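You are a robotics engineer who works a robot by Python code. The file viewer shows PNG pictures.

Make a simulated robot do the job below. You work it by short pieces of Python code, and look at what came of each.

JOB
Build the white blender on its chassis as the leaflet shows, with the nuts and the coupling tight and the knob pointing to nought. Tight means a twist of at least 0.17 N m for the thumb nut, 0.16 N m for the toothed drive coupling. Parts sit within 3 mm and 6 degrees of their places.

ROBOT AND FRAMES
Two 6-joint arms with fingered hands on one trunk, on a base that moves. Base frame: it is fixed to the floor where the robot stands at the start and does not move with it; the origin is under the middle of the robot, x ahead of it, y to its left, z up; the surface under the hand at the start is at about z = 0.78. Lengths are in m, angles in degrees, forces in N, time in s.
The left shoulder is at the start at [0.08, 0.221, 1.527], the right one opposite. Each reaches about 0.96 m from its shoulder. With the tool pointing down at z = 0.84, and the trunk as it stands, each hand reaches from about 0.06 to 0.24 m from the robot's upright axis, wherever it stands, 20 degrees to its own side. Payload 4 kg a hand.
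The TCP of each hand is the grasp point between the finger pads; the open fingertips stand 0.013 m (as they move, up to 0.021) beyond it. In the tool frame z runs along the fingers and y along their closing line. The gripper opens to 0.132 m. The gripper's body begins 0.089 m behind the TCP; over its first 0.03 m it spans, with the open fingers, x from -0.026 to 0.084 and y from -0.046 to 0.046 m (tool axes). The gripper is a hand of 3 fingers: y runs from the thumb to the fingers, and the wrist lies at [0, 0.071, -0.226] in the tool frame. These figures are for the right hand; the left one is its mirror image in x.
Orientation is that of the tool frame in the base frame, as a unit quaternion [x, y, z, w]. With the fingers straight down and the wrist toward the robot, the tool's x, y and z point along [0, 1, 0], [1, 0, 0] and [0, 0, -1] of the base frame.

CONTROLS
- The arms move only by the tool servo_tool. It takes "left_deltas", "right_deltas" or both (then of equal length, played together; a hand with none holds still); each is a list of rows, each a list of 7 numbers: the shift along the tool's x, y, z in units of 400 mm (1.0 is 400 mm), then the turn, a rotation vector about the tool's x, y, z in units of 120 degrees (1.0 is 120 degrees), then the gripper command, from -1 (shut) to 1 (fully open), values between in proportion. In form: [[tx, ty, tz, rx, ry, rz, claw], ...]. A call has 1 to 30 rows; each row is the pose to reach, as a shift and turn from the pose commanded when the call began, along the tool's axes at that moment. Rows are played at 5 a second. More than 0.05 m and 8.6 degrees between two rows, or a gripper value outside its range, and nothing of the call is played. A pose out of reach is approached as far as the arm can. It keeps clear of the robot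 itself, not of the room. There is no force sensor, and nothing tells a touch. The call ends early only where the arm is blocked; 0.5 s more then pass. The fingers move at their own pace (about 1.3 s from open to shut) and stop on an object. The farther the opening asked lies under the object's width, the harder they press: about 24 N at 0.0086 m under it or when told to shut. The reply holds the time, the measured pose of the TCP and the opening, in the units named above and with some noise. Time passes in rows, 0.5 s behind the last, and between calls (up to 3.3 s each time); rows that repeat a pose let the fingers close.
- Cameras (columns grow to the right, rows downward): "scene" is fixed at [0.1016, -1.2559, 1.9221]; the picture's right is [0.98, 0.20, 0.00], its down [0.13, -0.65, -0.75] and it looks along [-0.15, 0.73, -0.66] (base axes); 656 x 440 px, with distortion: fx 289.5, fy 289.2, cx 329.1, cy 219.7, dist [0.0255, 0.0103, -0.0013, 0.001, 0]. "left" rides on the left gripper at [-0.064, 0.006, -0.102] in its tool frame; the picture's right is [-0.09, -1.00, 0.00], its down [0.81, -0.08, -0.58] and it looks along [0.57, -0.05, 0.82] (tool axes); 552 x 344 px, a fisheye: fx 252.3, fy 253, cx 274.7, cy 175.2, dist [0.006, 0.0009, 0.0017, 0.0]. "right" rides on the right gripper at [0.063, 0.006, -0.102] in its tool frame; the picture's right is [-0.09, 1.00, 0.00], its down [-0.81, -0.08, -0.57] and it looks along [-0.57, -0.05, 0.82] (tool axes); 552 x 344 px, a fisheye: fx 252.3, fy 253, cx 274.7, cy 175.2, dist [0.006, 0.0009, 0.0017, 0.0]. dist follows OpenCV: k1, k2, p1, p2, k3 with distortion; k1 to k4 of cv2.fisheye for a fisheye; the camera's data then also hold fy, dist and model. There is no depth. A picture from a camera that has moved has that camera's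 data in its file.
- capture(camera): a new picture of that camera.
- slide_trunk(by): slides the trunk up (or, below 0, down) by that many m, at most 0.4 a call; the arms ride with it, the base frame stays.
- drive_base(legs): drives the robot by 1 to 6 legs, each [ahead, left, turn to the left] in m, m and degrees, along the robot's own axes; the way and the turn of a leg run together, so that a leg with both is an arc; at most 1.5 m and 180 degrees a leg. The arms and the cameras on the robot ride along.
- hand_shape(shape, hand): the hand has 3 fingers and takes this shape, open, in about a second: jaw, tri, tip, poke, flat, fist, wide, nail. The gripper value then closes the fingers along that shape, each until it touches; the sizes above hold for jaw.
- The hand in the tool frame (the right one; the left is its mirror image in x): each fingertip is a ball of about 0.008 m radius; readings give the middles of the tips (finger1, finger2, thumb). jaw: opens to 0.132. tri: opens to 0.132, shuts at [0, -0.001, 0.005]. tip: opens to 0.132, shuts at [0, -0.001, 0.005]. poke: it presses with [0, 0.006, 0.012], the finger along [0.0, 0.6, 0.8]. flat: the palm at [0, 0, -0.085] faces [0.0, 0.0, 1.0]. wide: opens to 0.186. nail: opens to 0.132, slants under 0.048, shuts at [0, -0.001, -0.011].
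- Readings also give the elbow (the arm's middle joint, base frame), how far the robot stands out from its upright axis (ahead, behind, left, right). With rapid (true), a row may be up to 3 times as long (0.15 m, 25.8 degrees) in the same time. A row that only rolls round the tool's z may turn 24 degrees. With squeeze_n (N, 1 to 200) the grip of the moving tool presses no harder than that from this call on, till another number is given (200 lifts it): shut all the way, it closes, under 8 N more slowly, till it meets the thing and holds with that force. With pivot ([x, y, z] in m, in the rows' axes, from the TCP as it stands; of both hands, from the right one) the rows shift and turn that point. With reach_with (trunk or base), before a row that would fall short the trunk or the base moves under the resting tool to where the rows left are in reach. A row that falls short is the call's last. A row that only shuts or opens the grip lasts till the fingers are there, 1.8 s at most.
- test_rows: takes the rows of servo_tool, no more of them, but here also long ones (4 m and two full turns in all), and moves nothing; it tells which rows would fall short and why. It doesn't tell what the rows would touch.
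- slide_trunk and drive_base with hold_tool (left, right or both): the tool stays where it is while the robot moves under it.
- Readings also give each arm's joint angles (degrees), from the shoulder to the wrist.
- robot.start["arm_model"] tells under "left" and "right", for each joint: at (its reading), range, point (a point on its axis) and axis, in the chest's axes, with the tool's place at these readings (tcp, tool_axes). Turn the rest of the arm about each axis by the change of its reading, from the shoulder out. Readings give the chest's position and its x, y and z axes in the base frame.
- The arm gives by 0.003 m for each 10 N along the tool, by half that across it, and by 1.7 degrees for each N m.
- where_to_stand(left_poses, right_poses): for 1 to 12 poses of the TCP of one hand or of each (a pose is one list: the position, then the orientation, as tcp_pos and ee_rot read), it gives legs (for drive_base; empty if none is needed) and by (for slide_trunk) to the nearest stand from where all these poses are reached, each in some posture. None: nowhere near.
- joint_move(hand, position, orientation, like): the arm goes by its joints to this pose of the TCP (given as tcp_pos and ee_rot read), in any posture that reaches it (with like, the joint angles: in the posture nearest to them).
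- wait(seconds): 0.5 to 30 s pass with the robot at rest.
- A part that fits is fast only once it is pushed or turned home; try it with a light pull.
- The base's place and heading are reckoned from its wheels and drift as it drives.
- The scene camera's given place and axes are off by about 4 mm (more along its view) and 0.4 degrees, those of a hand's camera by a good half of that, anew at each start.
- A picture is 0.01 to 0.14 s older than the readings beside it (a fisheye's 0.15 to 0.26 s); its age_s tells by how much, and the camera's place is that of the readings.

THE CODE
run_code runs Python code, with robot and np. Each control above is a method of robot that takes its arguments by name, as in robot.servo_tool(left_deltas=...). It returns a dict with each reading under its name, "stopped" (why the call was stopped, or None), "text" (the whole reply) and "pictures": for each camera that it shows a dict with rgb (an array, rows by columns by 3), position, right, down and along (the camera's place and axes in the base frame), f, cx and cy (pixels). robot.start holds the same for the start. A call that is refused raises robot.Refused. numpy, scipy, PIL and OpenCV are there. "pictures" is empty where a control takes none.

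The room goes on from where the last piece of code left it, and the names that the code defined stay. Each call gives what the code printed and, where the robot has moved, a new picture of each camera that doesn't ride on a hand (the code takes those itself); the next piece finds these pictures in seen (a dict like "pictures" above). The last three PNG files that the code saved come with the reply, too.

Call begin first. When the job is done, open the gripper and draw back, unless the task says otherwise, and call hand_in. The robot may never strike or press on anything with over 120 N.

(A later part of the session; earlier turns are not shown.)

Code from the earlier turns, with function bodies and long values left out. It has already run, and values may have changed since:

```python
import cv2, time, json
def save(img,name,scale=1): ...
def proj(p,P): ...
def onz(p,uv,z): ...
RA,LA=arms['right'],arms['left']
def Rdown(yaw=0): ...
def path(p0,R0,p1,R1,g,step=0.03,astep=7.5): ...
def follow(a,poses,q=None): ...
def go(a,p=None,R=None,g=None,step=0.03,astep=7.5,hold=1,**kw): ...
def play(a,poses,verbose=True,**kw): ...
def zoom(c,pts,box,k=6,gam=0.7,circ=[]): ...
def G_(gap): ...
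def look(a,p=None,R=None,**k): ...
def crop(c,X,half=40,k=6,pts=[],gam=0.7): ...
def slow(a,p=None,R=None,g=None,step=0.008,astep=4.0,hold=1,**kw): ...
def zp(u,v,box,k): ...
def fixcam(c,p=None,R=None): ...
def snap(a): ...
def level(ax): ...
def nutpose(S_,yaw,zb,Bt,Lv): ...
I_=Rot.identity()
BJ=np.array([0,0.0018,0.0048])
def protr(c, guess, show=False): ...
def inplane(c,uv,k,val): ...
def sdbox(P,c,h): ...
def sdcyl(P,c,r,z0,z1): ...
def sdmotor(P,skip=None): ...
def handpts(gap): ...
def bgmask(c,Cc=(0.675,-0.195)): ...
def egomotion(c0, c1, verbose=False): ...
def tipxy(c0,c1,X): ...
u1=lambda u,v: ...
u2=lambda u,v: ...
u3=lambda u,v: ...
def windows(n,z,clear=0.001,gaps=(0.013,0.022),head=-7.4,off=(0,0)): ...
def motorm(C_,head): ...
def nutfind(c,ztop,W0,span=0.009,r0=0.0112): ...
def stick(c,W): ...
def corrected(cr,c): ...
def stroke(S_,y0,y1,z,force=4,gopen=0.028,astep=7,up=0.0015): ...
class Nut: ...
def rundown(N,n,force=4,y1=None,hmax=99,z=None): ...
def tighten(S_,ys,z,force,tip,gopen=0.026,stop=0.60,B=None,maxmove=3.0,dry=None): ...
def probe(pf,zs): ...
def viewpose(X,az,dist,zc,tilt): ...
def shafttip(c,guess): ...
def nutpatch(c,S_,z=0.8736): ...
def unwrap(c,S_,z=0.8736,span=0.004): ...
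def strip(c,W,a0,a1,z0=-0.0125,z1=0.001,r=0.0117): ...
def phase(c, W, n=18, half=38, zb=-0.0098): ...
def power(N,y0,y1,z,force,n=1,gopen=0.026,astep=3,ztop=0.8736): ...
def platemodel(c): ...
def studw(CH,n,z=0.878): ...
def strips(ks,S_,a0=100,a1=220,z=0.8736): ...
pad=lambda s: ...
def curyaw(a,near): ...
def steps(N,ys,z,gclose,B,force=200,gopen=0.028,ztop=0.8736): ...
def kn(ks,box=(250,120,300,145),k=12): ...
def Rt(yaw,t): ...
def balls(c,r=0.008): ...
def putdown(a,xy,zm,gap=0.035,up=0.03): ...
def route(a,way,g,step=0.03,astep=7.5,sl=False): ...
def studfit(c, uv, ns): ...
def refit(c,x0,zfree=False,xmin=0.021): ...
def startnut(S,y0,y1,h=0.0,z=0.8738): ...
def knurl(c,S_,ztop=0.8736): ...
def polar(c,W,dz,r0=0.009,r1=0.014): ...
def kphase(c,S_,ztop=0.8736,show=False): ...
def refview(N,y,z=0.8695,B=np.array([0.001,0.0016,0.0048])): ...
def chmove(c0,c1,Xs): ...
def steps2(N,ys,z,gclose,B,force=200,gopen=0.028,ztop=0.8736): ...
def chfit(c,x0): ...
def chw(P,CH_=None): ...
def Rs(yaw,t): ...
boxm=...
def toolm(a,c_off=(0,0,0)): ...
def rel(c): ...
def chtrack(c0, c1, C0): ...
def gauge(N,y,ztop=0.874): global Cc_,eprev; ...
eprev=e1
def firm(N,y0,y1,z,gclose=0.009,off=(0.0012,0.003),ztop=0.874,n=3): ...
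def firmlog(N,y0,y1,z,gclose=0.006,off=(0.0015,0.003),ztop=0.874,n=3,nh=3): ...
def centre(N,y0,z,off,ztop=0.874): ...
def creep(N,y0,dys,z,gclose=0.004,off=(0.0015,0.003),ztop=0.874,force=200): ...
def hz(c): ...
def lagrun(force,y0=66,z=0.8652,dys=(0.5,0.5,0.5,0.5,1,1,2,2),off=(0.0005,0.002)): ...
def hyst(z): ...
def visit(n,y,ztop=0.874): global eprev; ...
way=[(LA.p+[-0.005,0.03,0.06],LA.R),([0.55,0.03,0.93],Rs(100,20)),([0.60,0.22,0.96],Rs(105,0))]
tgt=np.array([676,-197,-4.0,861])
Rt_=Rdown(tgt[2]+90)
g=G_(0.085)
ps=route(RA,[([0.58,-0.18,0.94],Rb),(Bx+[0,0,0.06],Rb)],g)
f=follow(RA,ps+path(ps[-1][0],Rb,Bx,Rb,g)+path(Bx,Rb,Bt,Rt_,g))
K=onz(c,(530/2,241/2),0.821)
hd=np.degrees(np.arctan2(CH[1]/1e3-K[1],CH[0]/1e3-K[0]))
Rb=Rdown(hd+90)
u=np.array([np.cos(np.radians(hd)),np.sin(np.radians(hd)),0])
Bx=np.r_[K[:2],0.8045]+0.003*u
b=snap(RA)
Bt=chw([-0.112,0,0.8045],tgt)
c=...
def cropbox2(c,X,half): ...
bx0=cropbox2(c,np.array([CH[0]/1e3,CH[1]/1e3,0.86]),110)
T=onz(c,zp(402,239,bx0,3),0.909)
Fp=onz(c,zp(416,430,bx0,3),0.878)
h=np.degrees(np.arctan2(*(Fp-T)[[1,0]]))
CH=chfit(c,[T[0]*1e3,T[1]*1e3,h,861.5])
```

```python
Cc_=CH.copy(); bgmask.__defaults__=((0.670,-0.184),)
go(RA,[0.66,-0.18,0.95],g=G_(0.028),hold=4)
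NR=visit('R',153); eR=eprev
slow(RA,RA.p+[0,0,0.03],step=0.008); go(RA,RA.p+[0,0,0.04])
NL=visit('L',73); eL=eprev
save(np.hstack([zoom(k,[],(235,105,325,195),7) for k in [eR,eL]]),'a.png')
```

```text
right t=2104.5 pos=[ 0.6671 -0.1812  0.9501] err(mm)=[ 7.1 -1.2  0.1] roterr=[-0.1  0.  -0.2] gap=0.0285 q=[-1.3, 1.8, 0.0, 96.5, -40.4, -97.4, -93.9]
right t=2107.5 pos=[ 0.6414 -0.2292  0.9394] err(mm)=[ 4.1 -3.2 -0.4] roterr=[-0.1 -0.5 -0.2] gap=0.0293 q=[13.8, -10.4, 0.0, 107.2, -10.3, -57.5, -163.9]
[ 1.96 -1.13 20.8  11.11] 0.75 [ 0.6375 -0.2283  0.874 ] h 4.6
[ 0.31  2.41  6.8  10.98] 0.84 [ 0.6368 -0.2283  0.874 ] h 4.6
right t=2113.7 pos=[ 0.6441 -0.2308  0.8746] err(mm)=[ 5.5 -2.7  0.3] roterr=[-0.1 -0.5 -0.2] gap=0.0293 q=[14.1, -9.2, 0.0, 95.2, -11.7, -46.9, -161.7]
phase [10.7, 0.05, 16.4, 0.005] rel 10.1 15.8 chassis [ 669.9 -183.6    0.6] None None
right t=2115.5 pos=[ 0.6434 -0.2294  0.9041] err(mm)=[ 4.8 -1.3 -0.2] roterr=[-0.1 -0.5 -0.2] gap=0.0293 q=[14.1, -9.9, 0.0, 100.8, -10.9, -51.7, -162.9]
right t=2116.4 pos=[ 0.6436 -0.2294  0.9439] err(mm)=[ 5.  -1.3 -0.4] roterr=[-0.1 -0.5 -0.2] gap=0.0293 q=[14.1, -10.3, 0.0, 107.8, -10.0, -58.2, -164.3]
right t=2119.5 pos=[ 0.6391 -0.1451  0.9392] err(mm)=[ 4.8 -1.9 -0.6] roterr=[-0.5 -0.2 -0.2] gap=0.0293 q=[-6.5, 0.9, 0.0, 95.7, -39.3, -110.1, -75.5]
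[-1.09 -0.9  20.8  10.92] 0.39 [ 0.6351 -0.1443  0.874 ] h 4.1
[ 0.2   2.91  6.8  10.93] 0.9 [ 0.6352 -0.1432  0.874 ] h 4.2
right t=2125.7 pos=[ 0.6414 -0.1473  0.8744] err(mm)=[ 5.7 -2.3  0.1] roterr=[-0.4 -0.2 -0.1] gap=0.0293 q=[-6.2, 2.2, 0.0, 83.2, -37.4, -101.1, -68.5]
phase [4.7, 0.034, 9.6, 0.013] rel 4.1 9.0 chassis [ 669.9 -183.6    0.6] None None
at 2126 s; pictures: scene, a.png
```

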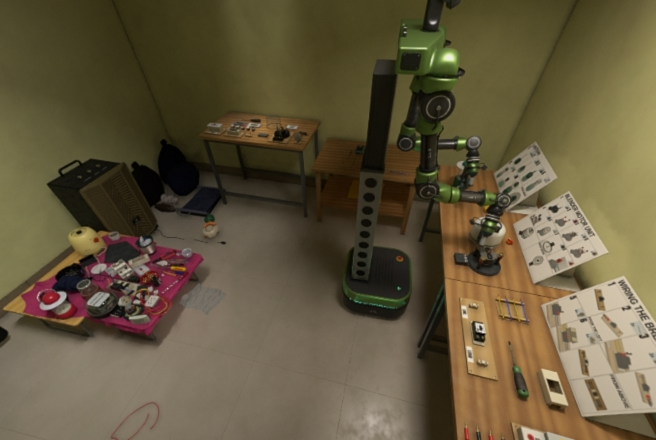

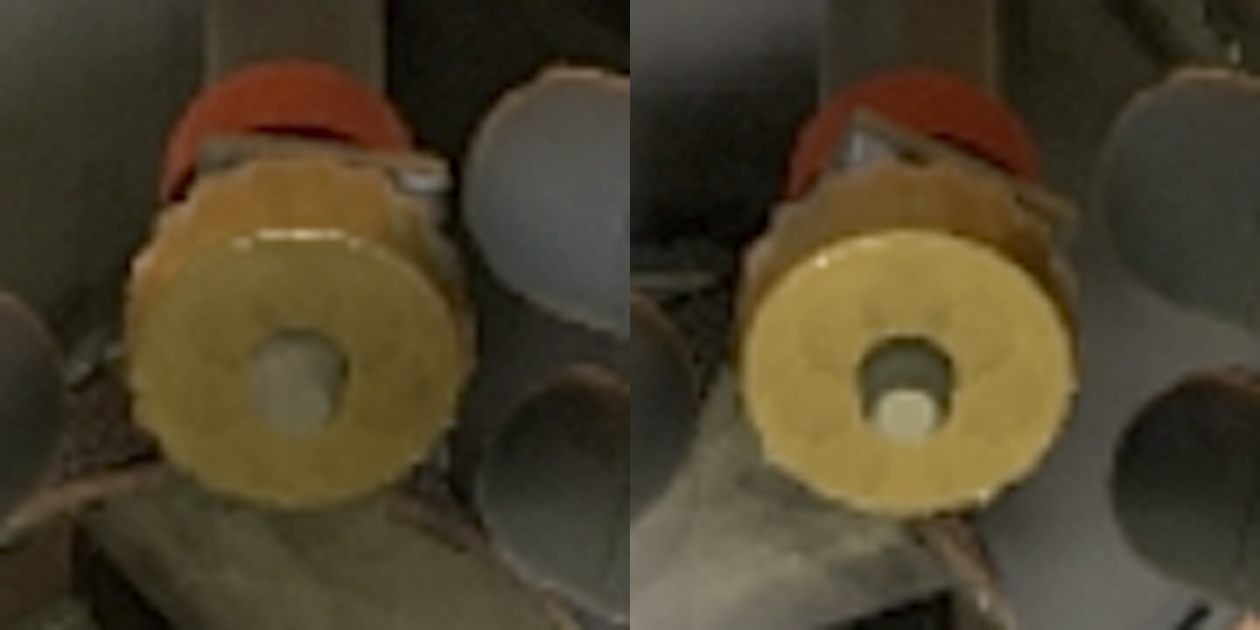

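```python
N=NL
a,b,d=creep(N,71,[3,3,2,1,0.4],0.8654,gclose=0.0075,off=(0.0005,0.0025),force=200); gauge(N,73)
save(np.hstack([zoom(k,[],(215,95,345,225),3) for k in [a,b,d]]),'a.png')
```

```text
nut in tool [0.2 2.4]
wind-up [-0.4  -0.1  -0.08  0.08  0.    0.23] [[14.4, 4.2], [13.8, 4.5], [-14.1, 2.3]]
wind-up [-0.18  0.11 -0.06  0.08  0.03  0.22] [[14.4, 4.2], [13.8, 4.5], [-14.1, 2.3]]
right t=2137.3 pos=[ 0.6409 -0.1465  0.8744] err(mm)=[ 4.9 -0.7  0.1] roterr=[-0.1 -0.1 -0.1] gap=0.0279 q=[-6.1, 2.3, 0.0, 83.2, -37.1, -101.2, -68.8]
phase [5.7, 0.034, 12.3, 0.014] rel 4.8 11.4 chassis [ 669.9 -184.7    0.9] [ 0.  -1.   0.2 -0.3] [0.2 0.1 0.1 0.1 0.1 0.5 0.4 0.5]
at 2137 s; pictures: scene, a.png
```

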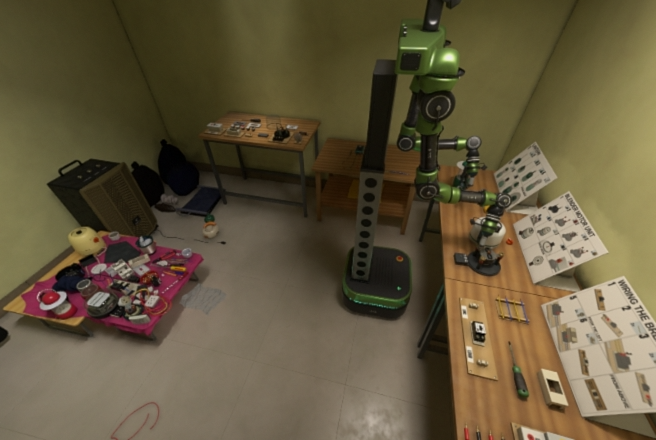

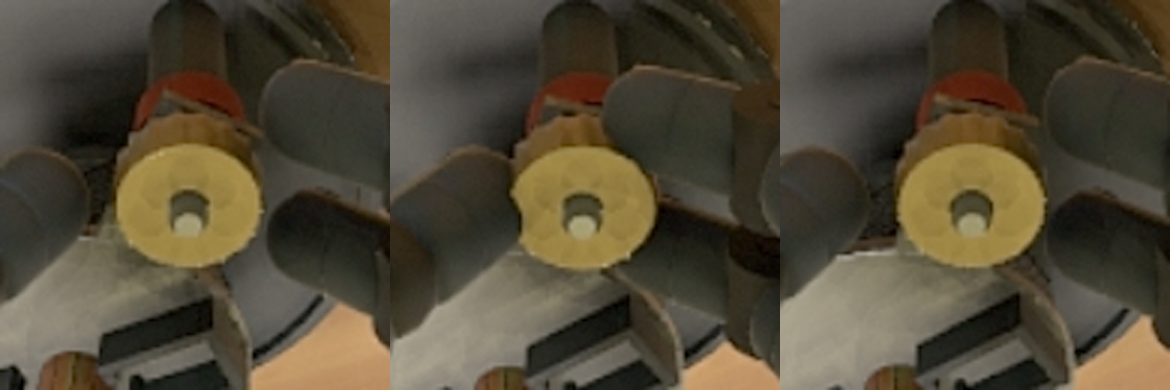

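```python
slow(RA,RA.p+[0,0,0.03],step=0.008); go(RA,RA.p+[0,0,0.05])
go(LA,[0.64,0.30,1.03],Rt(125,0)); go(LA,[0.66,0.44,1.05],Rt(130,0))
P0=np.array([0.60,0.16,0.797]); Y0=150
ps=route(RA,[([0.58,0.0,0.96],Rdown(125)),(P0+[0,0,0.12],Rdown(Y0)),(P0+[0,0,0.03],Rdown(Y0))],G_(0.03)); print(follow(RA,ps+path(ps[-1][0],Rdown(Y0),P0-[0,0,0.01],Rdown(Y0-5),0)))
play(RA,ps[:-3]); go(RA,g=G_(0.12),hold=4); c=look(RA,P0+[0,0,0.03]); save(zoom(c,[],(0,0,552,344),2),'a.png')
```

```text
right t=2138.9 pos=[ 0.6409 -0.1479  0.904 ] err(mm)=[ 4.9 -2.1 -0.3] roterr=[-0.1 -0.1 -0.1] gap=0.0279 q=[-5.9, 1.5, 0.0, 89.2, -37.8, -105.1, -72.1]
right t=2139.8 pos=[ 0.6412 -0.1471  0.953 ] err(mm)=[ 5.2 -1.3 -1.3] roterr=[-0.1 -0.1 -0.1] gap=0.028 q=[-6.0, 1.4, 0.0, 97.5, -39.5, -111.7, -77.4]
left t=2141.3 pos=[0.6365 0.3057 1.0309] err(mm)=[-3.5  5.7  0.9] roterr=[0.3 0.2 0.4] gap=0.0053 q=[7.3, -6.2, 0.0, 118.8, 34.4, -91.0, 125.2]
left t=2143.6 pos=[0.6565 0.4451 1.0515] err(mm)=[-3.5  5.1  1.5] roterr=[0.2 0.3 0.1] gap=0.0053 q=[27.5, 3.1, 0.0, 112.3, 39.6, -101.9, 115.7]
('ok', np.float64(5.0), array([-50.,  13.,  53., -43., -69., -78.]))
right t=2147.3 pos=[0.6056 0.1589 0.9163] err(mm)=[ 5.6 -1.1 -0.7] roterr=[-0.2  0.   0.3] gap=0.03 q=[-49.1, 5.1, 0.0, 87.0, -39.5, -84.6, -99.7]
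right t=2149.2 pos=[0.6056 0.1587 0.9163] err(mm)=[ 5.6 -1.3 -0.7] roterr=[-0.2  0.   0.3] gap=0.1184 q=[-49.1, 5.1, 0.0, 87.0, -39.5, -84.6, -99.7]
right t=2150.5 pos=[0.6061 0.1564 0.8245] err(mm)=[ 6.1 -3.6 -2.5] roterr=[-0.2  0.   0.3] gap=0.1184 q=[-49.0, 8.4, 0.0, 67.3, -41.8, -72.0, -88.8]
at 2151 s; pictures: scene, a.png
```

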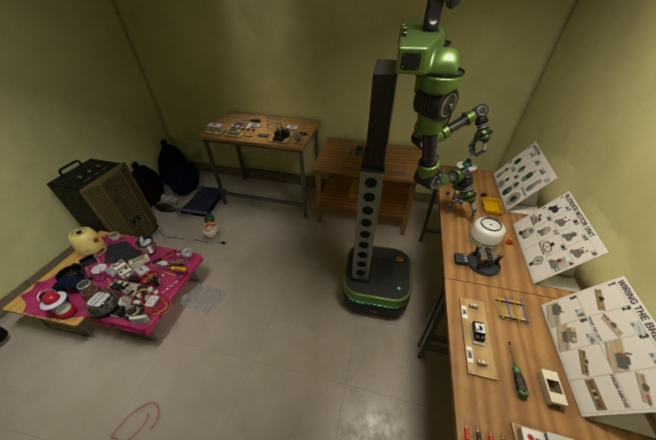

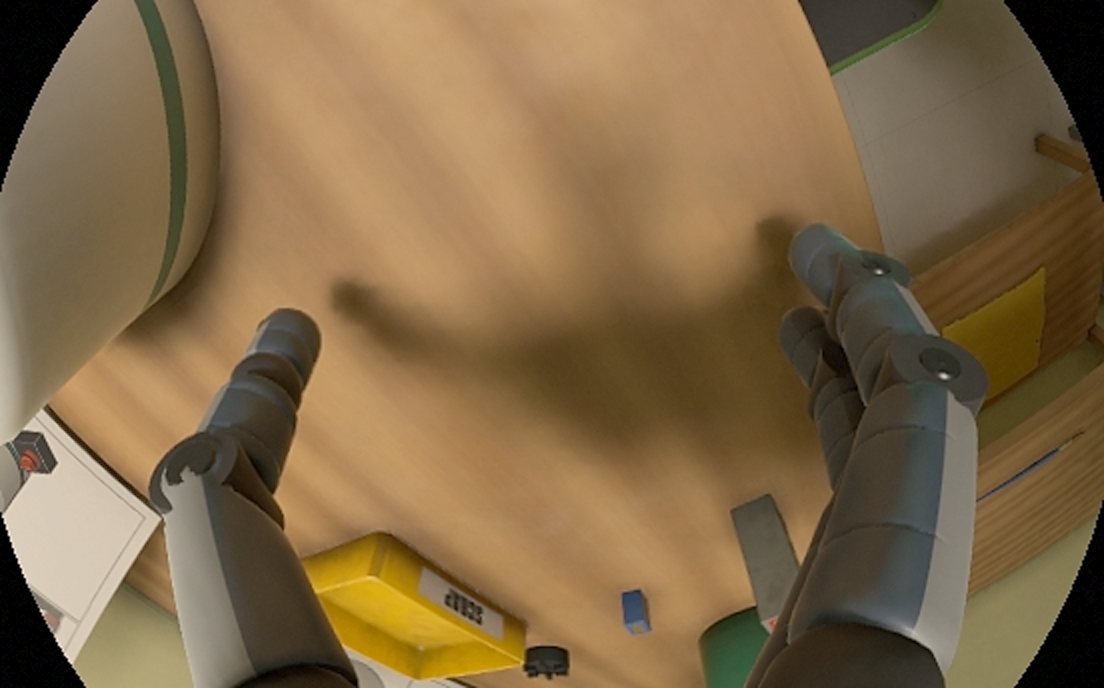

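```python
bgmask0=bgmask
def bgmask(c,Cc=None):
    m=np.zeros((344,552),np.uint8); cv2.circle(m,(275,175),262,255,-1)
    cv2.fillPoly(m,[np.array([(68,344),(68,220),(125,145),(170,145),(170,260),(190,344)]),np.array([(360,344),(385,240),(380,105),(430,105),(505,170),(500,344)])],0)
    cv2.fillPoly(m,[np.array([(150,100),(410,90),(400,240),(170,260)])],0); m[:8]=0; m[-8:]=0; return m
slow(RA,P0,step=0.006,hold=2)
def hyst2(z,reps=2,slide=True):
    P=np.r_[P0[:2],z]; xo=Rdown(Y0).apply([1,0,0])
    mv=lambda dx,dy,h:slow(RA,P+dx*xo,Rdown(Y0+dy),step=0.0012,astep=1.0,hold=h,verbose=False)
    mv(0,0,2); c_=snap(RA)
    for r_ in range(reps):
        mv(0,-4,0); mv(0,0,3); A=snap(RA); qa=np.array(RA.q); mv(0,4,0); mv(0,0,3); B_=snap(RA); print('z',z,'twist',egomotion(A,B_)[0],np.round(np.array(RA.q)-qa,1))
    if slide:
        mv(-0.004,0,0); mv(0,0,3); A=snap(RA); mv(0.004,0,0); mv(0,0,3); B_=snap(RA); print('   slide',egomotion(A,B_)[0])
    return c_,B_
cd,_=hyst2(0.797)
cp_,ce=hyst2(0.7905); print('give',egomotion(cd,cp_)[0],egomotion(cd,ce)[0],RA.tips)
slow(RA,P0+[0,0,0.02],step=0.004)
bgmask=bgmask0
```

```text
right t=2152.6 pos=[0.6066 0.1563 0.7969] err(mm)=[ 6.6 -3.7 -0.1] roterr=[-0.1 -0.1  0.3] gap=0.1184 q=[-49.0, 10.7, 0.0, 58.9, -43.3, -67.5, -84.4]
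z 0.797 twist [-0.98  0.15 -0.64  0.03  0.02  0.24] [-0.1  0.1  0.  -0.1 -0.1  0.   0. ]
z 0.797 twist [-0.69  0.16  0.1   0.02  0.08  0.11] [ 0.   0.   0.   0.1  0.1 -0.1 -0.1]
   slide [-0.41  0.02 -0.43  0.04 -0.    0.01]
z 0.7905 twist [-0.58 -1.2   0.56 -0.18  0.18  0.93] [ 0.1 -0.4  0.   0.5 -0.1  0.5 -0.7]
z 0.7905 twist [-0.93 -1.47  0.75 -0.41  0.07  1.01] [ 0.  -0.4  0.   0.5 -0.1  0.4 -0.9]
   slide [-1.58 -1.03  1.14 -0.41  0.36 -0.15]
give [ 0.19  0.85  2.03  0.21  0.44 -0.21] [-0.97  0.59  1.78  0.15  0.09 -0.54] [[ 0.0125  0.0687  0.0054]
 [-0.0114  0.0696  0.0049]
 [ 0.0003 -0.0689  0.0039]]
right t=2201.1 pos=[0.6065 0.1565 0.8165] err(mm)=[ 6.5 -3.5 -0.5] roterr=[-0.1 -0.2  0. ] gap=0.1205 q=[-49.0, 9.1, 0.0, 64.6, -42.3, -70.6, -87.2]
at 2201 s; pictures: scene
```

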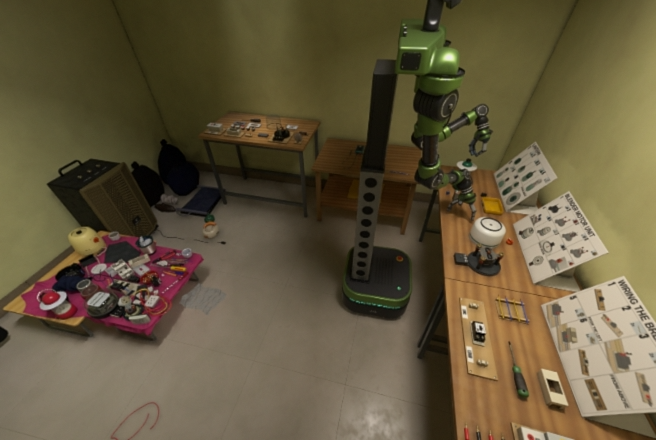

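```python
go(RA,RA.p+[0,0,0.11],g=G_(0.028))
ps=route(RA,[([0.58,0.0,0.96],Rdown(125)),([0.635,-0.14,0.94],Rdown(80))],G_(0.028)); print(follow(RA,ps)); play(RA,ps)
N=NL; Cc_=CH.copy(); N=NL=visit('L',73)
BT=np.array([0.0,0.0025,0.0048])
def topset(N,y,gap=0.003):
    p,R=nutpose(N.S,y,0.8855,BT,I_); slow(RA,[RA.p[0],RA.p[1],p[2]],step=0.004,verbose=False)
    for k in range(3):
        p,R=nutpose(N.S,y,0.8855,BT,I_); slow(RA,p,R,g=G_(0.028),step=0.003,hold=3,verbose=False); c=snap(RA); W,x,s=nutfind(c,0.874,N.S,span=0.005)
        if abs(x[0])<0.5 and abs(x[1]-2.5)<0.6: break
        N.S=N.S+0.8*np.r_[(W-N.S)[:2],0]
    print('nut in tool',np.round(x[:2],1)); play(RA,[(RA.p,RA.R,G_(gap))]*5,squeeze_n=200,verbose=False); return snap(RA)
t0=topset(N,75); pics=[t0]; print(np.round(t0['tips']*1e3,1).tolist())
for z in (0.878,0.874,0.870):
    slow(RA,nutpose(N.S,75,z,BT,I_)[0],step=0.002,hold=3,verbose=False); c=snap(RA); pics.append(c); print(z,'give',egomotion(t0,c)[0],np.round((RA.mp-RA.p)*1e3,1),np.round(RA.tips*1e3,1).tolist())
save(np.hstack([zoom(k,[],(215,95,345,225),3) for k in pics]),'a.png')
```

```text
right t=2202.7 pos=[0.604  0.1564 0.9248] err(mm)=[ 4.  -3.6 -2.2] roterr=[-0.1 -0.2  0. ] gap=0.0358 q=[-49.2, 4.9, 0.0, 88.6, -39.6, -85.8, -100.3]
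('ok', np.float64(8.5), array([  -8.,   -0.,   97.,  -40., -107.,  -80.]))
right t=2206.6 pos=[ 0.6411 -0.1422  0.9384] err(mm)=[ 6.1 -2.2 -1.6] roterr=[-0.1  0.   0.2] gap=0.0273 q=[-7.3, 0.1, 0.0, 96.5, -39.9, -106.0, -80.7]
right t=2207.2 pos=[ 0.6408 -0.1447  0.939 ] err(mm)=[ 6.5 -1.5 -0.8] roterr=[-0.2  0.  -0. ] gap=0.0273 q=[-6.4, 1.2, 0.0, 95.3, -39.0, -110.0, -75.7]
[-1.25 -1.31 20.8  11.04] 0.46 [ 0.6351 -0.1448  0.874 ] h 4.0
[ 0.07  2.38  6.8  11.  ] 0.88 [ 0.6352 -0.1442  0.874 ] h 4.3
right t=2213.5 pos=[ 0.6417 -0.1485  0.8735] err(mm)=[ 6.  -2.5 -0.8] roterr=[-0.2  0.   0.1] gap=0.0273 q=[-5.8, 2.3, 0.0, 83.1, -37.3, -100.9, -69.1]
phase [5.9, 0.068, 0.6, 0.012] rel 5.3 20.0 chassis [ 669.9 -183.6    0.6] None None
nut in tool [-0.9  1.9]
[[12.7, 9.8, 4.9], [-12.6, 9.5, 5.3], [0.8, -11.6, 4.1]]
0.878 give [-0.45  0.49  3.54  0.19 -0.03 -0.  ] [5.9 0.4 2.5] [[11.9, 8.7, 5.0], [-12.6, 9.5, 5.3], [0.8, -11.6, 4.1]]
0.874 give [-0.36  0.67  7.39  0.29 -0.09 -0.01] [6.  0.5 6.3] [[11.9, 8.7, 5.0], [-12.0, 10.3, 4.7], [0.8, -11.6, 4.1]]
0.87 give [ 0.14  1.85 11.3   0.3  -0.22  0.04] [ 6.3 -0.  10.8] [[12.0, 7.4, 4.4], [-12.2, 8.0, 5.0], [0.8, -11.6, 4.1]]
at 2226 s; pictures: scene, a.png
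```

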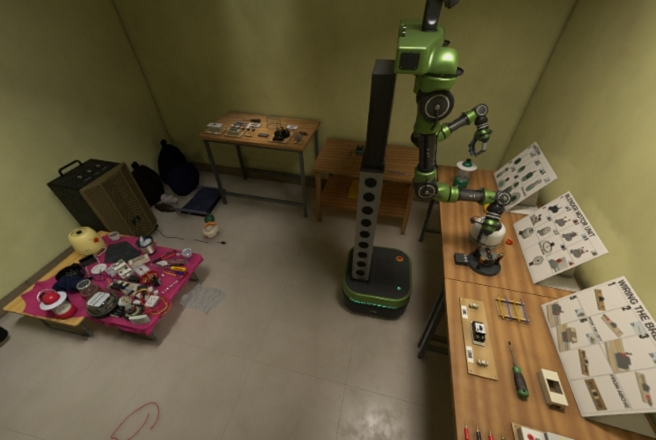

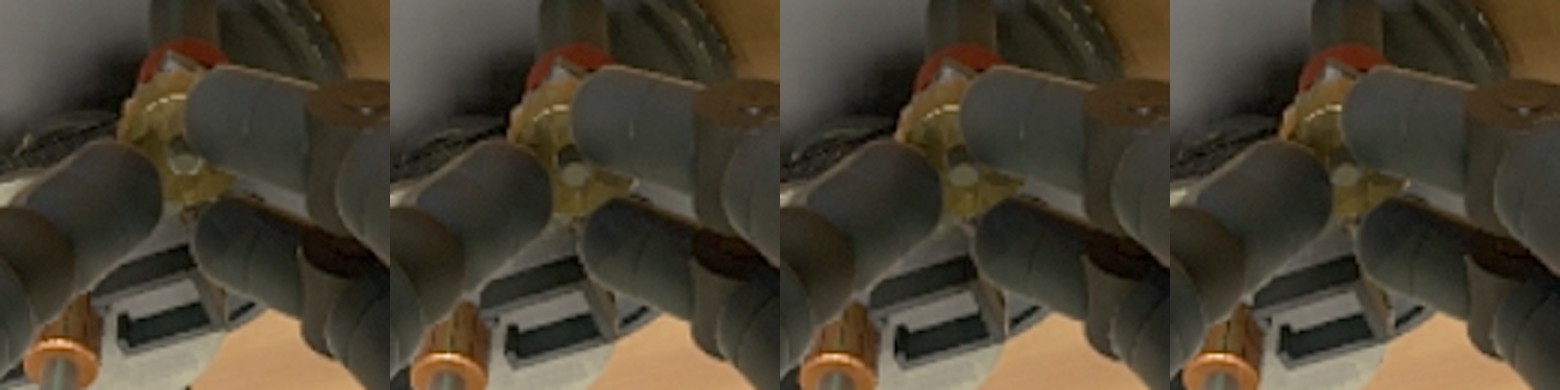

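```python
def twistlog(N,y0,dys,z,ref):
    y=y0; out=[]
    for dy in dys:
        y-=dy; p,R=nutpose(N.S,y,z,BT,I_); slow(RA,p,R,astep=1.5,hold=3,verbose=False); c=snap(RA)
        # compare at the true height
        k0=fixcam(ref,ref['cp']+[0,0,GIVE],ref['cR']); k1=fixcam(c,c['cp']+[0,0,GIVE],c['cR']); e=egomotion(k0,k1)[0]
        m=chtrack(k0,k1,Cc_)[1]; print(round(y,1),'lag',e,'chassis',m,'roterr',np.round(np.degrees((RA.mR*RA.R.inv()).as_rotvec()),1),np.round(RA.tips[:,1:]*1e3,1).tolist()); out.append(c)
        if abs(m[2]+e[5])>3 or e[2]<-4: break
    return y,out
GIVE=0.0113
y,out=twistlog(N,75,[2,3,5,5],0.870,pics[-1])
save(np.hstack([zoom(k,[],(215,95,345,225),3) for k in out]),'a.png')
```

```text
73 lag [-0.37 -0.99  0.54 -0.04 -0.2   0.  ] chassis [ 0.5  1.2  0.  -0.4] roterr [ 0.  -0.5  0.1] [[8.6, 5.1], [9.6, 4.8], [-9.9, 4.1]]
70 lag [-0.51 -1.11 -0.01 -0.12 -0.06  0.24] chassis [ 0.9  0.8 -0.4 -0.5] roterr [-0.1 -0.3  0.4] [[8.6, 5.1], [9.6, 4.8], [-9.9, 4.1]]
65 lag [ 0.12  0.68  1.16  0.14 -0.06  0.16] chassis [ 0.7 -1.3 -0.2 -0.2] roterr [ 0.  -0.5  0. ] [[10.9, 5.6], [7.7, 5.1], [-11.2, 4.1]]
60 lag [ 2.45  1.11 -1.14  0.04 -0.03  0.08] chassis [ 1.  -1.2 -0.3  0.1] roterr [ 0.2 -0.9  0.5] [[9.4, 4.8], [9.5, 5.0], [-11.2, 4.1]]
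at 2234 s; pictures: scene, a.png
```

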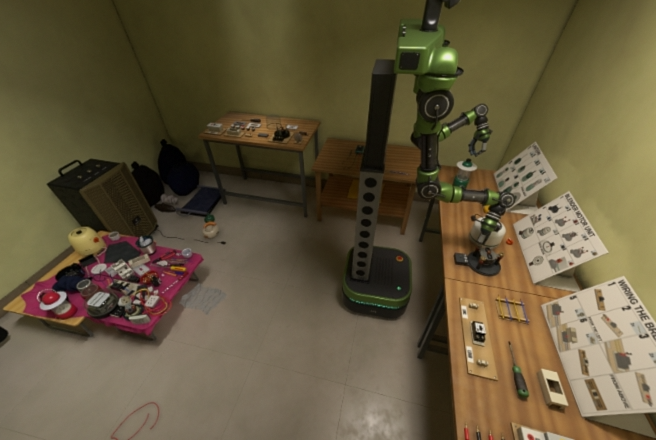

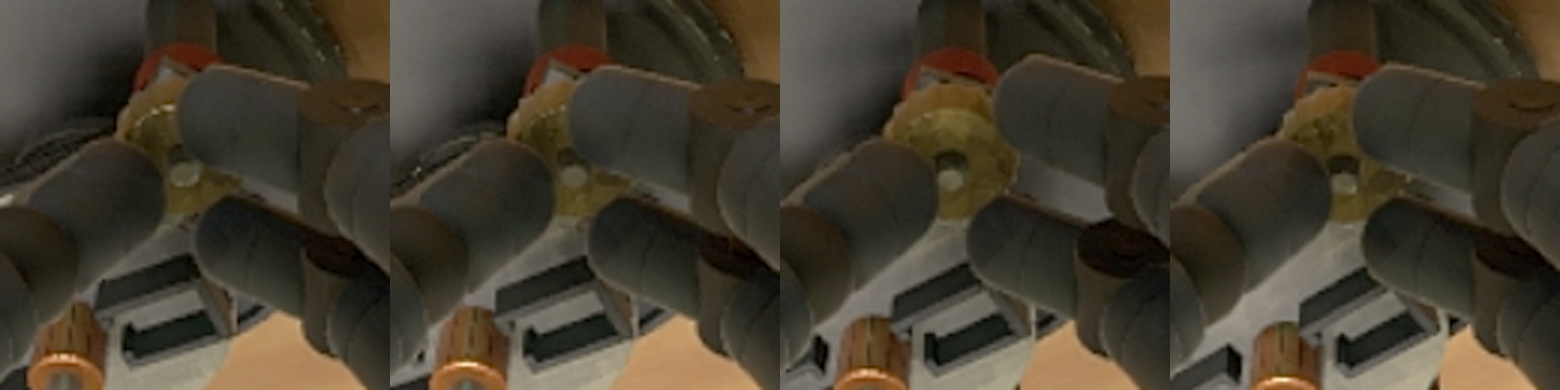

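```python
slow(RA,nutpose(N.S,y,0.8855,BT,I_)[0],step=0.003,hold=2); play(RA,[(RA.p,RA.R,G_(0.028))]*4,verbose=False)
slow(RA,nutpose(N.S,y,0.874,BJ,I_)[0],step=0.003,hold=3,verbose=False); gauge(N,73)
save(zoom(eprev,[],(215,95,345,225),5),'a.png')
```

```text
right t=2235.9 pos=[ 0.64   -0.1476  0.8903] err(mm)=[ 6.6 -1.3  0. ] roterr=[-0.1 -0.2  0.1] gap=0.0019 q=[-4.7, 3.5, 0.0, 84.5, -34.1, -109.6, -60.5]
right t=2241.5 pos=[ 0.6405 -0.1471  0.8736] err(mm)=[ 5.5 -0.7 -0.7] roterr=[-0.1  0.   0.1] gap=0.0263 q=[-5.8, 2.1, 0.0, 83.3, -37.1, -100.9, -69.0]
phase [6.5, 0.05, 8.3, 0.061] rel 5.7 7.5 chassis [ 670.4 -184.8    0.8] [ 0.5 -1.1  0.1  0. ] [0.1 0.1 0.2 0.  0.2 0.1 0.2 0.2]
at 2242 s; pictures: scene, a.png
```

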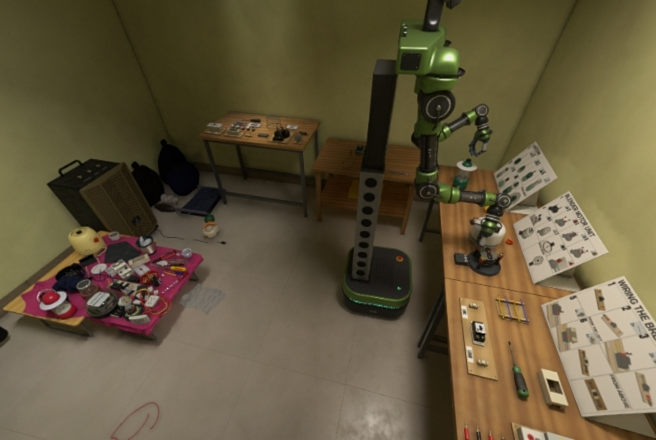

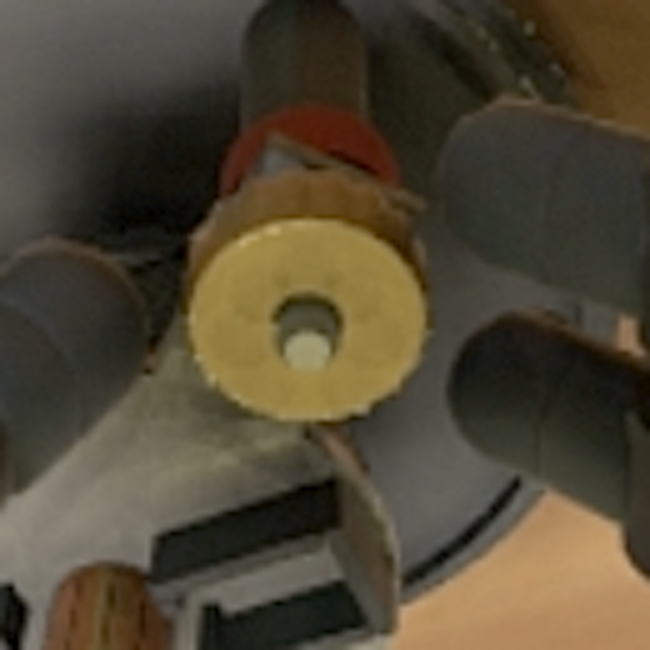

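```python
def lagrun2(N,y0,dys,z,gclose,off=(0.0005,0.0025),shift=0.0,force=200):
    B,a=centre(N,y0+3,z,off)
    for y in (y0+1,y0):
        p,R=nutpose(N.S,y,z,B,I_); slow(RA,p,R,g=G_(0.028),step=0.003,astep=1.5,hold=2,verbose=False)
    r0=snap(RA); g=G_(gclose); y=y0; pics=[]
    for i,dy in enumerate(dys):
        B2=B+[shift*min(1,(i+1)/2),0,0]; ps=[(RA.p,RA.R,g)] if i==0 else []
        ps+=[(*nutpose(N.S,y-dy*f,z,B2,I_),g) for f in (0.45,0.85,1,1,1)]; y-=dy
        play(RA,ps,squeeze_n=force,verbose=False); c=snap(RA); pics.append(c); e=egomotion(r0,c)[0]; m=chtrack(r0,c,Cc_)[1]
        print(round(y,1),'lag',e[5],'by chassis',-m[2],'tool xyz',np.round(RA.R.inv().apply(e[:3]),1),'rz read',round(np.degrees((RA.mR*RA.R.inv()).as_rotvec())[2],1),np.round(RA.tips[:,1:]*1e3,1).tolist())
        if RA.tips[1,1]<0.004 or RA.tips[0,1]<0.006 or RA.tips[2,1]>-0.0095 or abs(m[2]+e[5])>2.5: break
    play(RA,[(RA.p,RA.R,G_(0.028))]*6,verbose=False); d=snap(RA); print('released',egomotion(r0,d)[0][5],'wind-up',egomotion(d,c)[0])
    W,x,s=nutfind(d,0.874,N.S,span=0.008); N.S=np.r_[W[:2],0.878]
    slow(RA,nutpose(N.S,y,0.8705,BJ,I_)[0],step=0.003,hold=2,verbose=False)
    return r0,pics,d
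r0,pics,d=lagrun2(N,76,[4,3,3,3,3,3,3],0.8654,0.0075,shift=0.0008); gauge(N,73)
save(np.hstack([zoom(k,[],(215,95,345,225),3) for k in [r0,pics[0],pics[-1],d]]),'a.png')
```

```text
nut in tool [0.9 2.4]
72 lag -0.0 by chassis -0.0 tool xyz [ 0.7 -0.2  1.4] rz read 0.3 [[13.1, 4.7], [15.4, 3.6], [-14.6, 3.0]]
69 lag 0.12 by chassis 0.5 tool xyz [ 1.2 -0.1  1. ] rz read 0.4 [[13.1, 4.7], [15.4, 3.6], [-13.1, 2.8]]
66 lag 0.3 by chassis 1.2 tool xyz [1.1 0.1 0.6] rz read 0.3 [[12.4, 4.8], [15.4, 5.7], [-13.5, 1.8]]
63 lag 0.17 by chassis 1.5 tool xyz [ 0.9 -1.5  1.7] rz read 0.2 [[12.4, 4.8], [16.6, 4.8], [-13.5, 1.8]]
60 lag 0.14 by chassis 2.0 tool xyz [-0.7 -0.8  1.4] rz read 0.5 [[11.4, 4.0], [16.6, 4.8], [-13.5, 1.8]]
57 lag 0.01 by chassis 2.3 tool xyz [ 0.  -0.2  0.5] rz read 0.2 [[11.4, 4.0], [16.6, 4.8], [-13.5, 1.8]]
54 lag -0.01 by chassis 1.1 tool xyz [ 0.   0.1 -0. ] rz read 0.6 [[11.4, 4.0], [16.6, 4.8], [-13.5, 1.8]]
released -0.01 wind-up [ 0.02  1.79 -1.26  0.18 -0.09  0.47]
right t=2263.0 pos=[ 0.6453 -0.1479  0.8746] err(mm)=[ 5.8 -2.2  0.3] roterr=[-0.5 -0.  -0. ] gap=0.0284 q=[-5.8, 2.9, 0.0, 82.6, -37.4, -100.9, -69.0]
phase [4.5, 0.011, 3.9, 0.041] rel 6.3 5.7 chassis [ 672.7 -184.9   -1.8] [ 2.3 -0.1 -2.6 -1.3] [0.2 0.1 0.2 0.1 0.2 0.2 0.3 0.4]
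at 2263 s; pictures: scene, a.png
```

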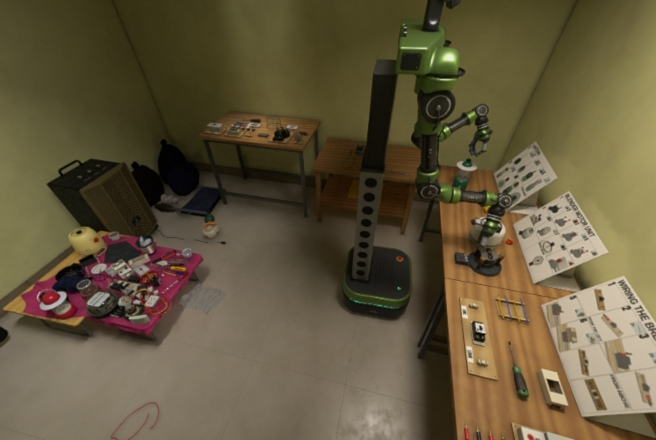

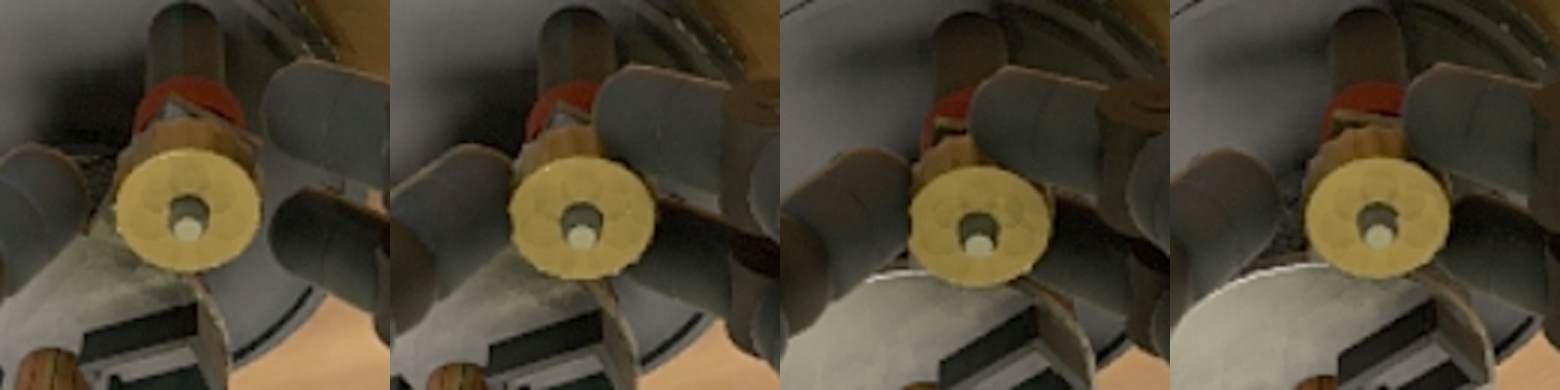

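```python
slow(RA,RA.p+[0,0,0.03],step=0.008); go(RA,RA.p+[0,0,0.04])
NR=N=visit('R',153)
r0,pics,d=lagrun2(N,154,[4,4,3,3],0.8657,0.0075,shift=0.0005); gauge(N,153)
save(np.hstack([zoom(k,[],(215,95,345,225),3) for k in [r0,pics[0],pics[-1],d]]),'a.png')
```

```text
right t=2264.6 pos=[ 0.6446 -0.1469  0.9037] err(mm)=[ 5.1 -1.2 -0.6] roterr=[-0.4 -0.1  0.1] gap=0.0284 q=[-5.9, 2.1, 0.0, 88.4, -38.1, -105.0, -72.1]
right t=2265.5 pos=[ 0.6429 -0.1493  0.9448] err(mm)=[ 3.4 -3.6  0.5] roterr=[-0.5  0.1 -0. ] gap=0.0284 q=[-5.8, 1.7, 0.0, 95.7, -39.5, -110.3, -76.7]
right t=2268.3 pos=[ 0.6431 -0.2292  0.9391] err(mm)=[ 4.7 -3.4 -0.7] roterr=[-0.6 -0.1  0.2] gap=0.0284 q=[13.6, -10.3, 0.0, 107.0, -10.7, -57.5, -164.1]
[ 1.49 -0.29 20.8  11.15] 0.66 [ 0.638  -0.2272  0.874 ] h 4.6
[ 0.7   2.43  6.8  11.12] 0.79 [ 0.6371 -0.2276  0.874 ] h 4.3
right t=2274.6 pos=[ 0.6435 -0.2299  0.8746] err(mm)=[ 4.5 -2.5  0.3] roterr=[-0.  -0.2  0. ] gap=0.0284 q=[14.0, -9.0, 0.0, 95.0, -11.5, -47.2, -162.1]
phase [8.9, 0.06, 17.9, 0.02] rel 10.7 19.7 chassis [ 672.7 -184.9   -1.8] None None
nut in tool [0.4 2.4]
150 lag 0.37 by chassis 0.4 tool xyz [ 1.  -0.2  0.2] rz read 0.4 [[13.6, 4.9], [14.9, 2.7], [-14.8, 2.5]]
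146 lag 0.05 by chassis 0.1 tool xyz [ 2.  -1.3  0.2] rz read -0.1 [[9.5, 2.7], [12.3, 3.9], [-11.3, 2.5]]
143 lag 0.51 by chassis 0.6 tool xyz [ 2.2 -1.6  0.1] rz read 0.3 [[7.3, 3.1], [12.3, 3.9], [-11.3, 2.5]]
140 lag 0.05 by chassis 0.4 tool xyz [ 2.1  0.1 -3. ] rz read 0.1 [[6.7, 3.4], [14.3, 4.6], [-9.8, 1.8]]
released 0.09 wind-up [-0.26 -1.54  0.69 -0.01 -0.05  0.01]
right t=2293.3 pos=[ 0.643  -0.2296  0.8749] err(mm)=[ 4.4 -2.1  0.6] roterr=[-0.  -0.4  0. ] gap=0.0282 q=[14.3, -9.4, 0.0, 95.5, -11.3, -47.0, -162.3]
phase [13.7, 0.06, 11.2, 0.009] rel 15.5 13.0 chassis [ 673.3 -183.4   -1.8] [ 0.6  1.5 -0.  -1.1] [0.3 0.3 0.1 0.3 0.4 0.9 0.7]
at 2293 s; pictures: scene, a.png
```

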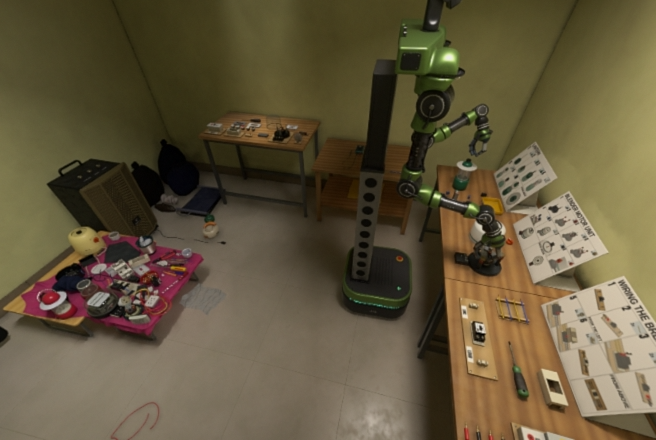

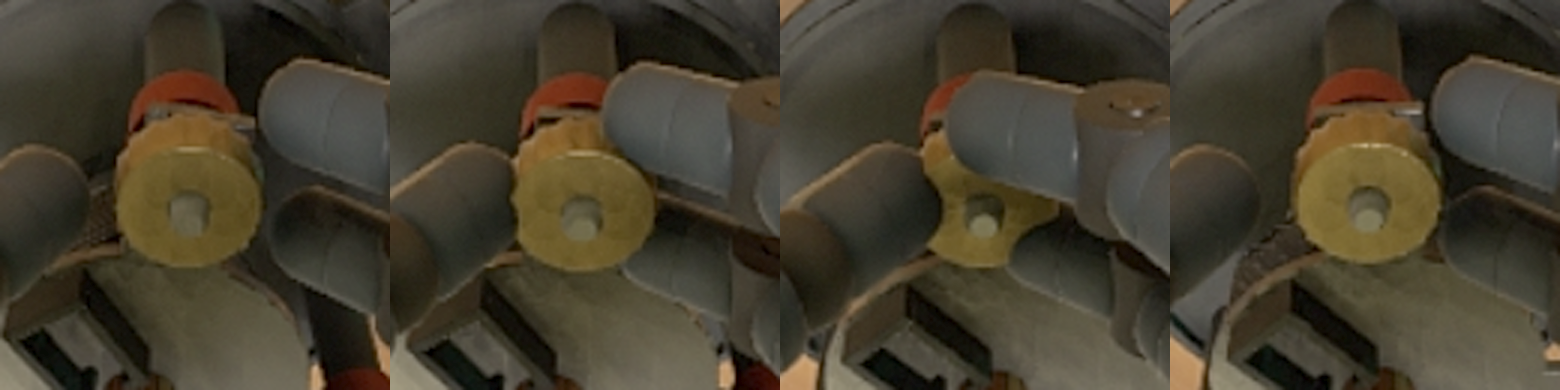

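```python
for rep in range(3):
    a,b,d=creep(N,155,[3,3,1.5,0.5],0.8660,gclose=0.0085,off=(0.0024,0.0022),force=200); gauge(N,153)
save(np.hstack([zoom(k,[],(215,95,345,225),3) for k in [a,b,d]]),'a.png')
```

```text
nut in tool [3.7 2.5]
wind-up [ 0.43 -0.5   0.06 -0.03  0.01 -0.04] [[12.9, 3.8], [7.5, 3.2], [-12.2, 4.1]]
wind-up [ 0.43 -0.48  0.22 -0.02 -0.01 -0.03] [[12.4, 5.1], [8.0, 3.9], [-13.3, 3.4]]
right t=2306.7 pos=[ 0.646  -0.2284  0.8754] err(mm)=[ 7.  -1.7  1.1] roterr=[-0.2  0.  -0.2] gap=0.0281 q=[13.8, -9.0, 0.0, 95.2, -12.0, -47.5, -161.4]
phase [13.8, 0.044, 10.1, 0.015] rel 15.3 11.6 chassis [ 672.2 -183.4   -1.5] [-1.1 -0.1  0.3  0.1] [0.1 0.2 0.3 0.4 0.2 0.  0.4]
nut in tool [2.1 2.9]
wind-up [ 0.98  0.18  0.58  0.01  0.06 -0.02] [[13.1, 4.9], [8.8, 4.0], [-12.5, 3.7]]
wind-up [ 0.35  0.1   0.68 -0.05 -0.04  0.01] [[13.1, 4.9], [8.9, 4.6], [-13.6, 3.8]]
right t=2318.3 pos=[ 0.6428 -0.2291  0.8745] err(mm)=[ 4.5 -1.9  0.2] roterr=[-0.3 -0.  -0.1] gap=0.0272 q=[14.0, -9.3, 0.0, 95.4, -11.8, -47.4, -161.8]
phase [12.9, 0.115, 11.0, 0.009] rel 14.6 12.7 chassis [ 673.2 -183.7   -1.7] [ 0.9 -0.2 -0.1  0.1] [0.2 0.2 0.4 0.2 0.3 0.4 8.5]
nut in tool [2.3 1.4]
wind-up [ 0.38 -0.29 -0.02 -0.07  0.02 -0.07] [[11.6, 4.2], [5.4, 3.0], [-10.8, 2.4]]
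wind-up [ 0.25 -0.1   0.2  -0.06  0.01  0.  ] [[13.3, 5.0], [6.3, 2.7], [-11.4, 1.3]]
right t=2329.9 pos=[ 0.6404 -0.2279  0.8758] err(mm)=[ 4.2 -1.6  1.5] roterr=[-0.2 -0.3  0. ] gap=0.0272 q=[14.0, -9.7, 0.0, 95.8, -11.7, -47.2, -161.8]
phase [10.5, 0.09, 13.9, 0.012] rel 12.7 16.1 chassis [ 672.2 -183.6   -2.2] [-0.9  0.1 -0.5  0.1] [0.2 0.1 1.1 0.1 0.6 0.4 0.5]
at 2330 s; pictures: scene, a.png
```

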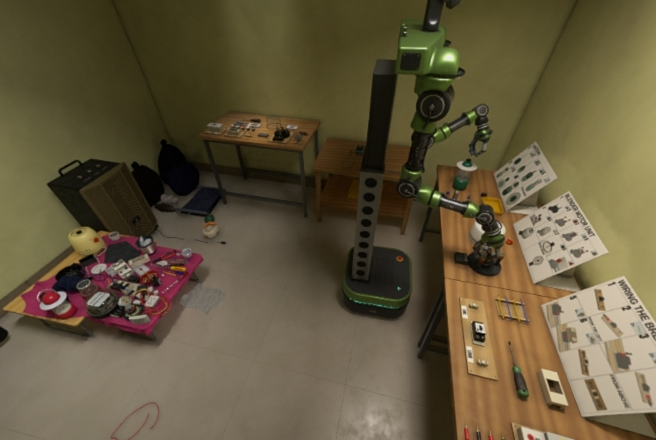

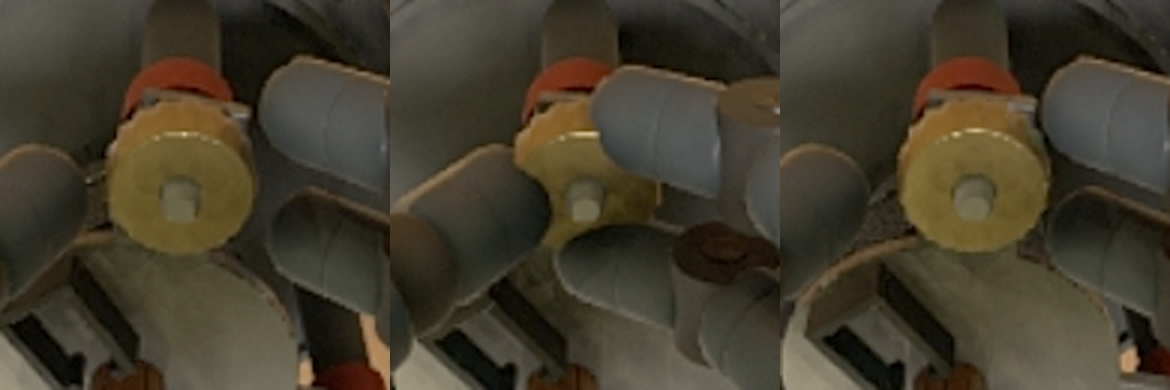

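```python
def short(N,y0,dys,z,gclose=0.0075,off=(0.0004,0.0024),shift=0.0004,force=200,ztop=0.874):
    B,a=centre(N,y0+3,z,off,ztop)
    for y in (y0+1,y0):
        p,R=nutpose(N.S,y,z,B,I_); slow(RA,p,R,g=G_(0.028),step=0.003,astep=1.5,hold=2,verbose=False)
    g=G_(gclose); ys=y0-np.cumsum(dys); ps=[(RA.p,RA.R,g)]+[(*nutpose(N.S,y,z,B+[shift,0,0],I_),g) for y in ys]
    play(RA,ps+[ps[-1]]*2,squeeze_n=force,verbose=False); b=snap(RA); rz=np.degrees((RA.mR*RA.R.inv()).as_rotvec())[2]
    play(RA,[(RA.p,RA.R,G_(0.028))]*6,verbose=False); d=snap(RA)
    print('wind-up',egomotion(d,b)[0],'read',round(rz-np.degrees((RA.mR*RA.R.inv()).as_rotvec())[2],2),np.round(b['tips'][:,1:]*1e3,1).tolist())
    W,x,s=nutfind(d,ztop,N.S,span=0.008); N.S=np.r_[W[:2],0.878]
    slow(RA,nutpose(N.S,ys[-1],0.8705,BJ,I_)[0],step=0.003,hold=2,verbose=False)
    return a,b,d
for rep in range(4):
    a,b,d=short(N,154,[2,2.5,1.2,0.4],0.8655); gauge(N,153)
save(np.hstack([zoom(k,[],(215,95,345,225),3) for k in [a,b,d]]),'a.png')
```

```text
nut in tool [0.6 2.7]
wind-up [-0.64 -0.86 -0.66 -0.11  0.45  0.49] read 0.31 [[12.9, 4.8], [14.6, 5.1], [-14.9, 3.6]]
right t=2344.1 pos=[ 0.6423 -0.2294  0.8746] err(mm)=[ 4.7 -3.   0.3] roterr=[-0.3 -0.   0.1] gap=0.0276 q=[14.1, -9.4, 0.0, 95.5, -11.7, -47.3, -162.0]
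phase [8.5, 0.071, 19.6, 0.006] rel 10.9 2.0 chassis [ 672.6 -182.6   -2.4] [ 0.4  1.  -0.2 -0.2] [0.2 0.1 1.6 0.1 0.7 0.1 0.3]
nut in tool [0.9 2.2]
wind-up [ 0.14 -0.73 -0.45 -0.03 -0.05 -0.04] read 0.0 [[9.4, 3.2], [12.0, 4.3], [-9.6, 1.1]]
right t=2358.4 pos=[ 0.641  -0.2285  0.8764] err(mm)=[ 4.7 -1.7  2.1] roterr=[-0.1  0.1  0.1] gap=0.0279 q=[14.3, -9.5, 0.0, 95.8, -11.3, -47.5, -162.3]
phase [8.4, 0.033, 16.7, 0.01] rel 11.2 19.5 chassis [ 671.9 -182.4   -2.8] [-0.7  0.2 -0.4 -1.1] [0.1 0.1 0.1 0.1 0.1 0.2 0.2]
nut in tool [-0.   2.4]
wind-up [ 0.06 -1.03 -0.64 -0.02  0.03  0.03] read 0.0 [[12.6, 3.7], [15.3, 4.8], [-14.3, 3.0]]
right t=2372.0 pos=[ 0.6422 -0.2281  0.8742] err(mm)=[ 5.7 -2.3 -0.1] roterr=[ 0.   0.  -0.2] gap=0.0294 q=[13.8, -9.5, 0.0, 95.7, -11.9, -47.3, -161.4]
phase [12.2, 0.071, 1.8, 0.002] rel 14.8 4.4 chassis [ 671.3 -183.2   -2.6] [-0.6 -0.8  0.2  1.1] [0.1 0.1 0.6 0.3 0.7 0.1 0.2]
nut in tool [0.5 2.1]
wind-up [ 0.11 -0.6  -0.31  0.21  0.08  0.19] read 0.1 [[14.5, 4.4], [13.8, 4.0], [-15.1, 1.8]]
right t=2386.8 pos=[ 0.6427 -0.2275  0.8756] err(mm)=[ 6.2 -2.3  1.3] roterr=[-0.2 -0.4  0.2] gap=0.0278 q=[14.0, -9.5, 0.0, 95.6, -11.4, -47.0, -162.1]
phase [8.9, 0.076, 2.5, 0.001] rel 12.0 5.6 chassis [ 670.9 -182.6   -3.1] [-0.4  0.7 -0.4 -0.2] [0.4 0.5 0.7 0.2 0.2 0.3 0.7]
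at 2387 s; pictures: scene, a.png
```

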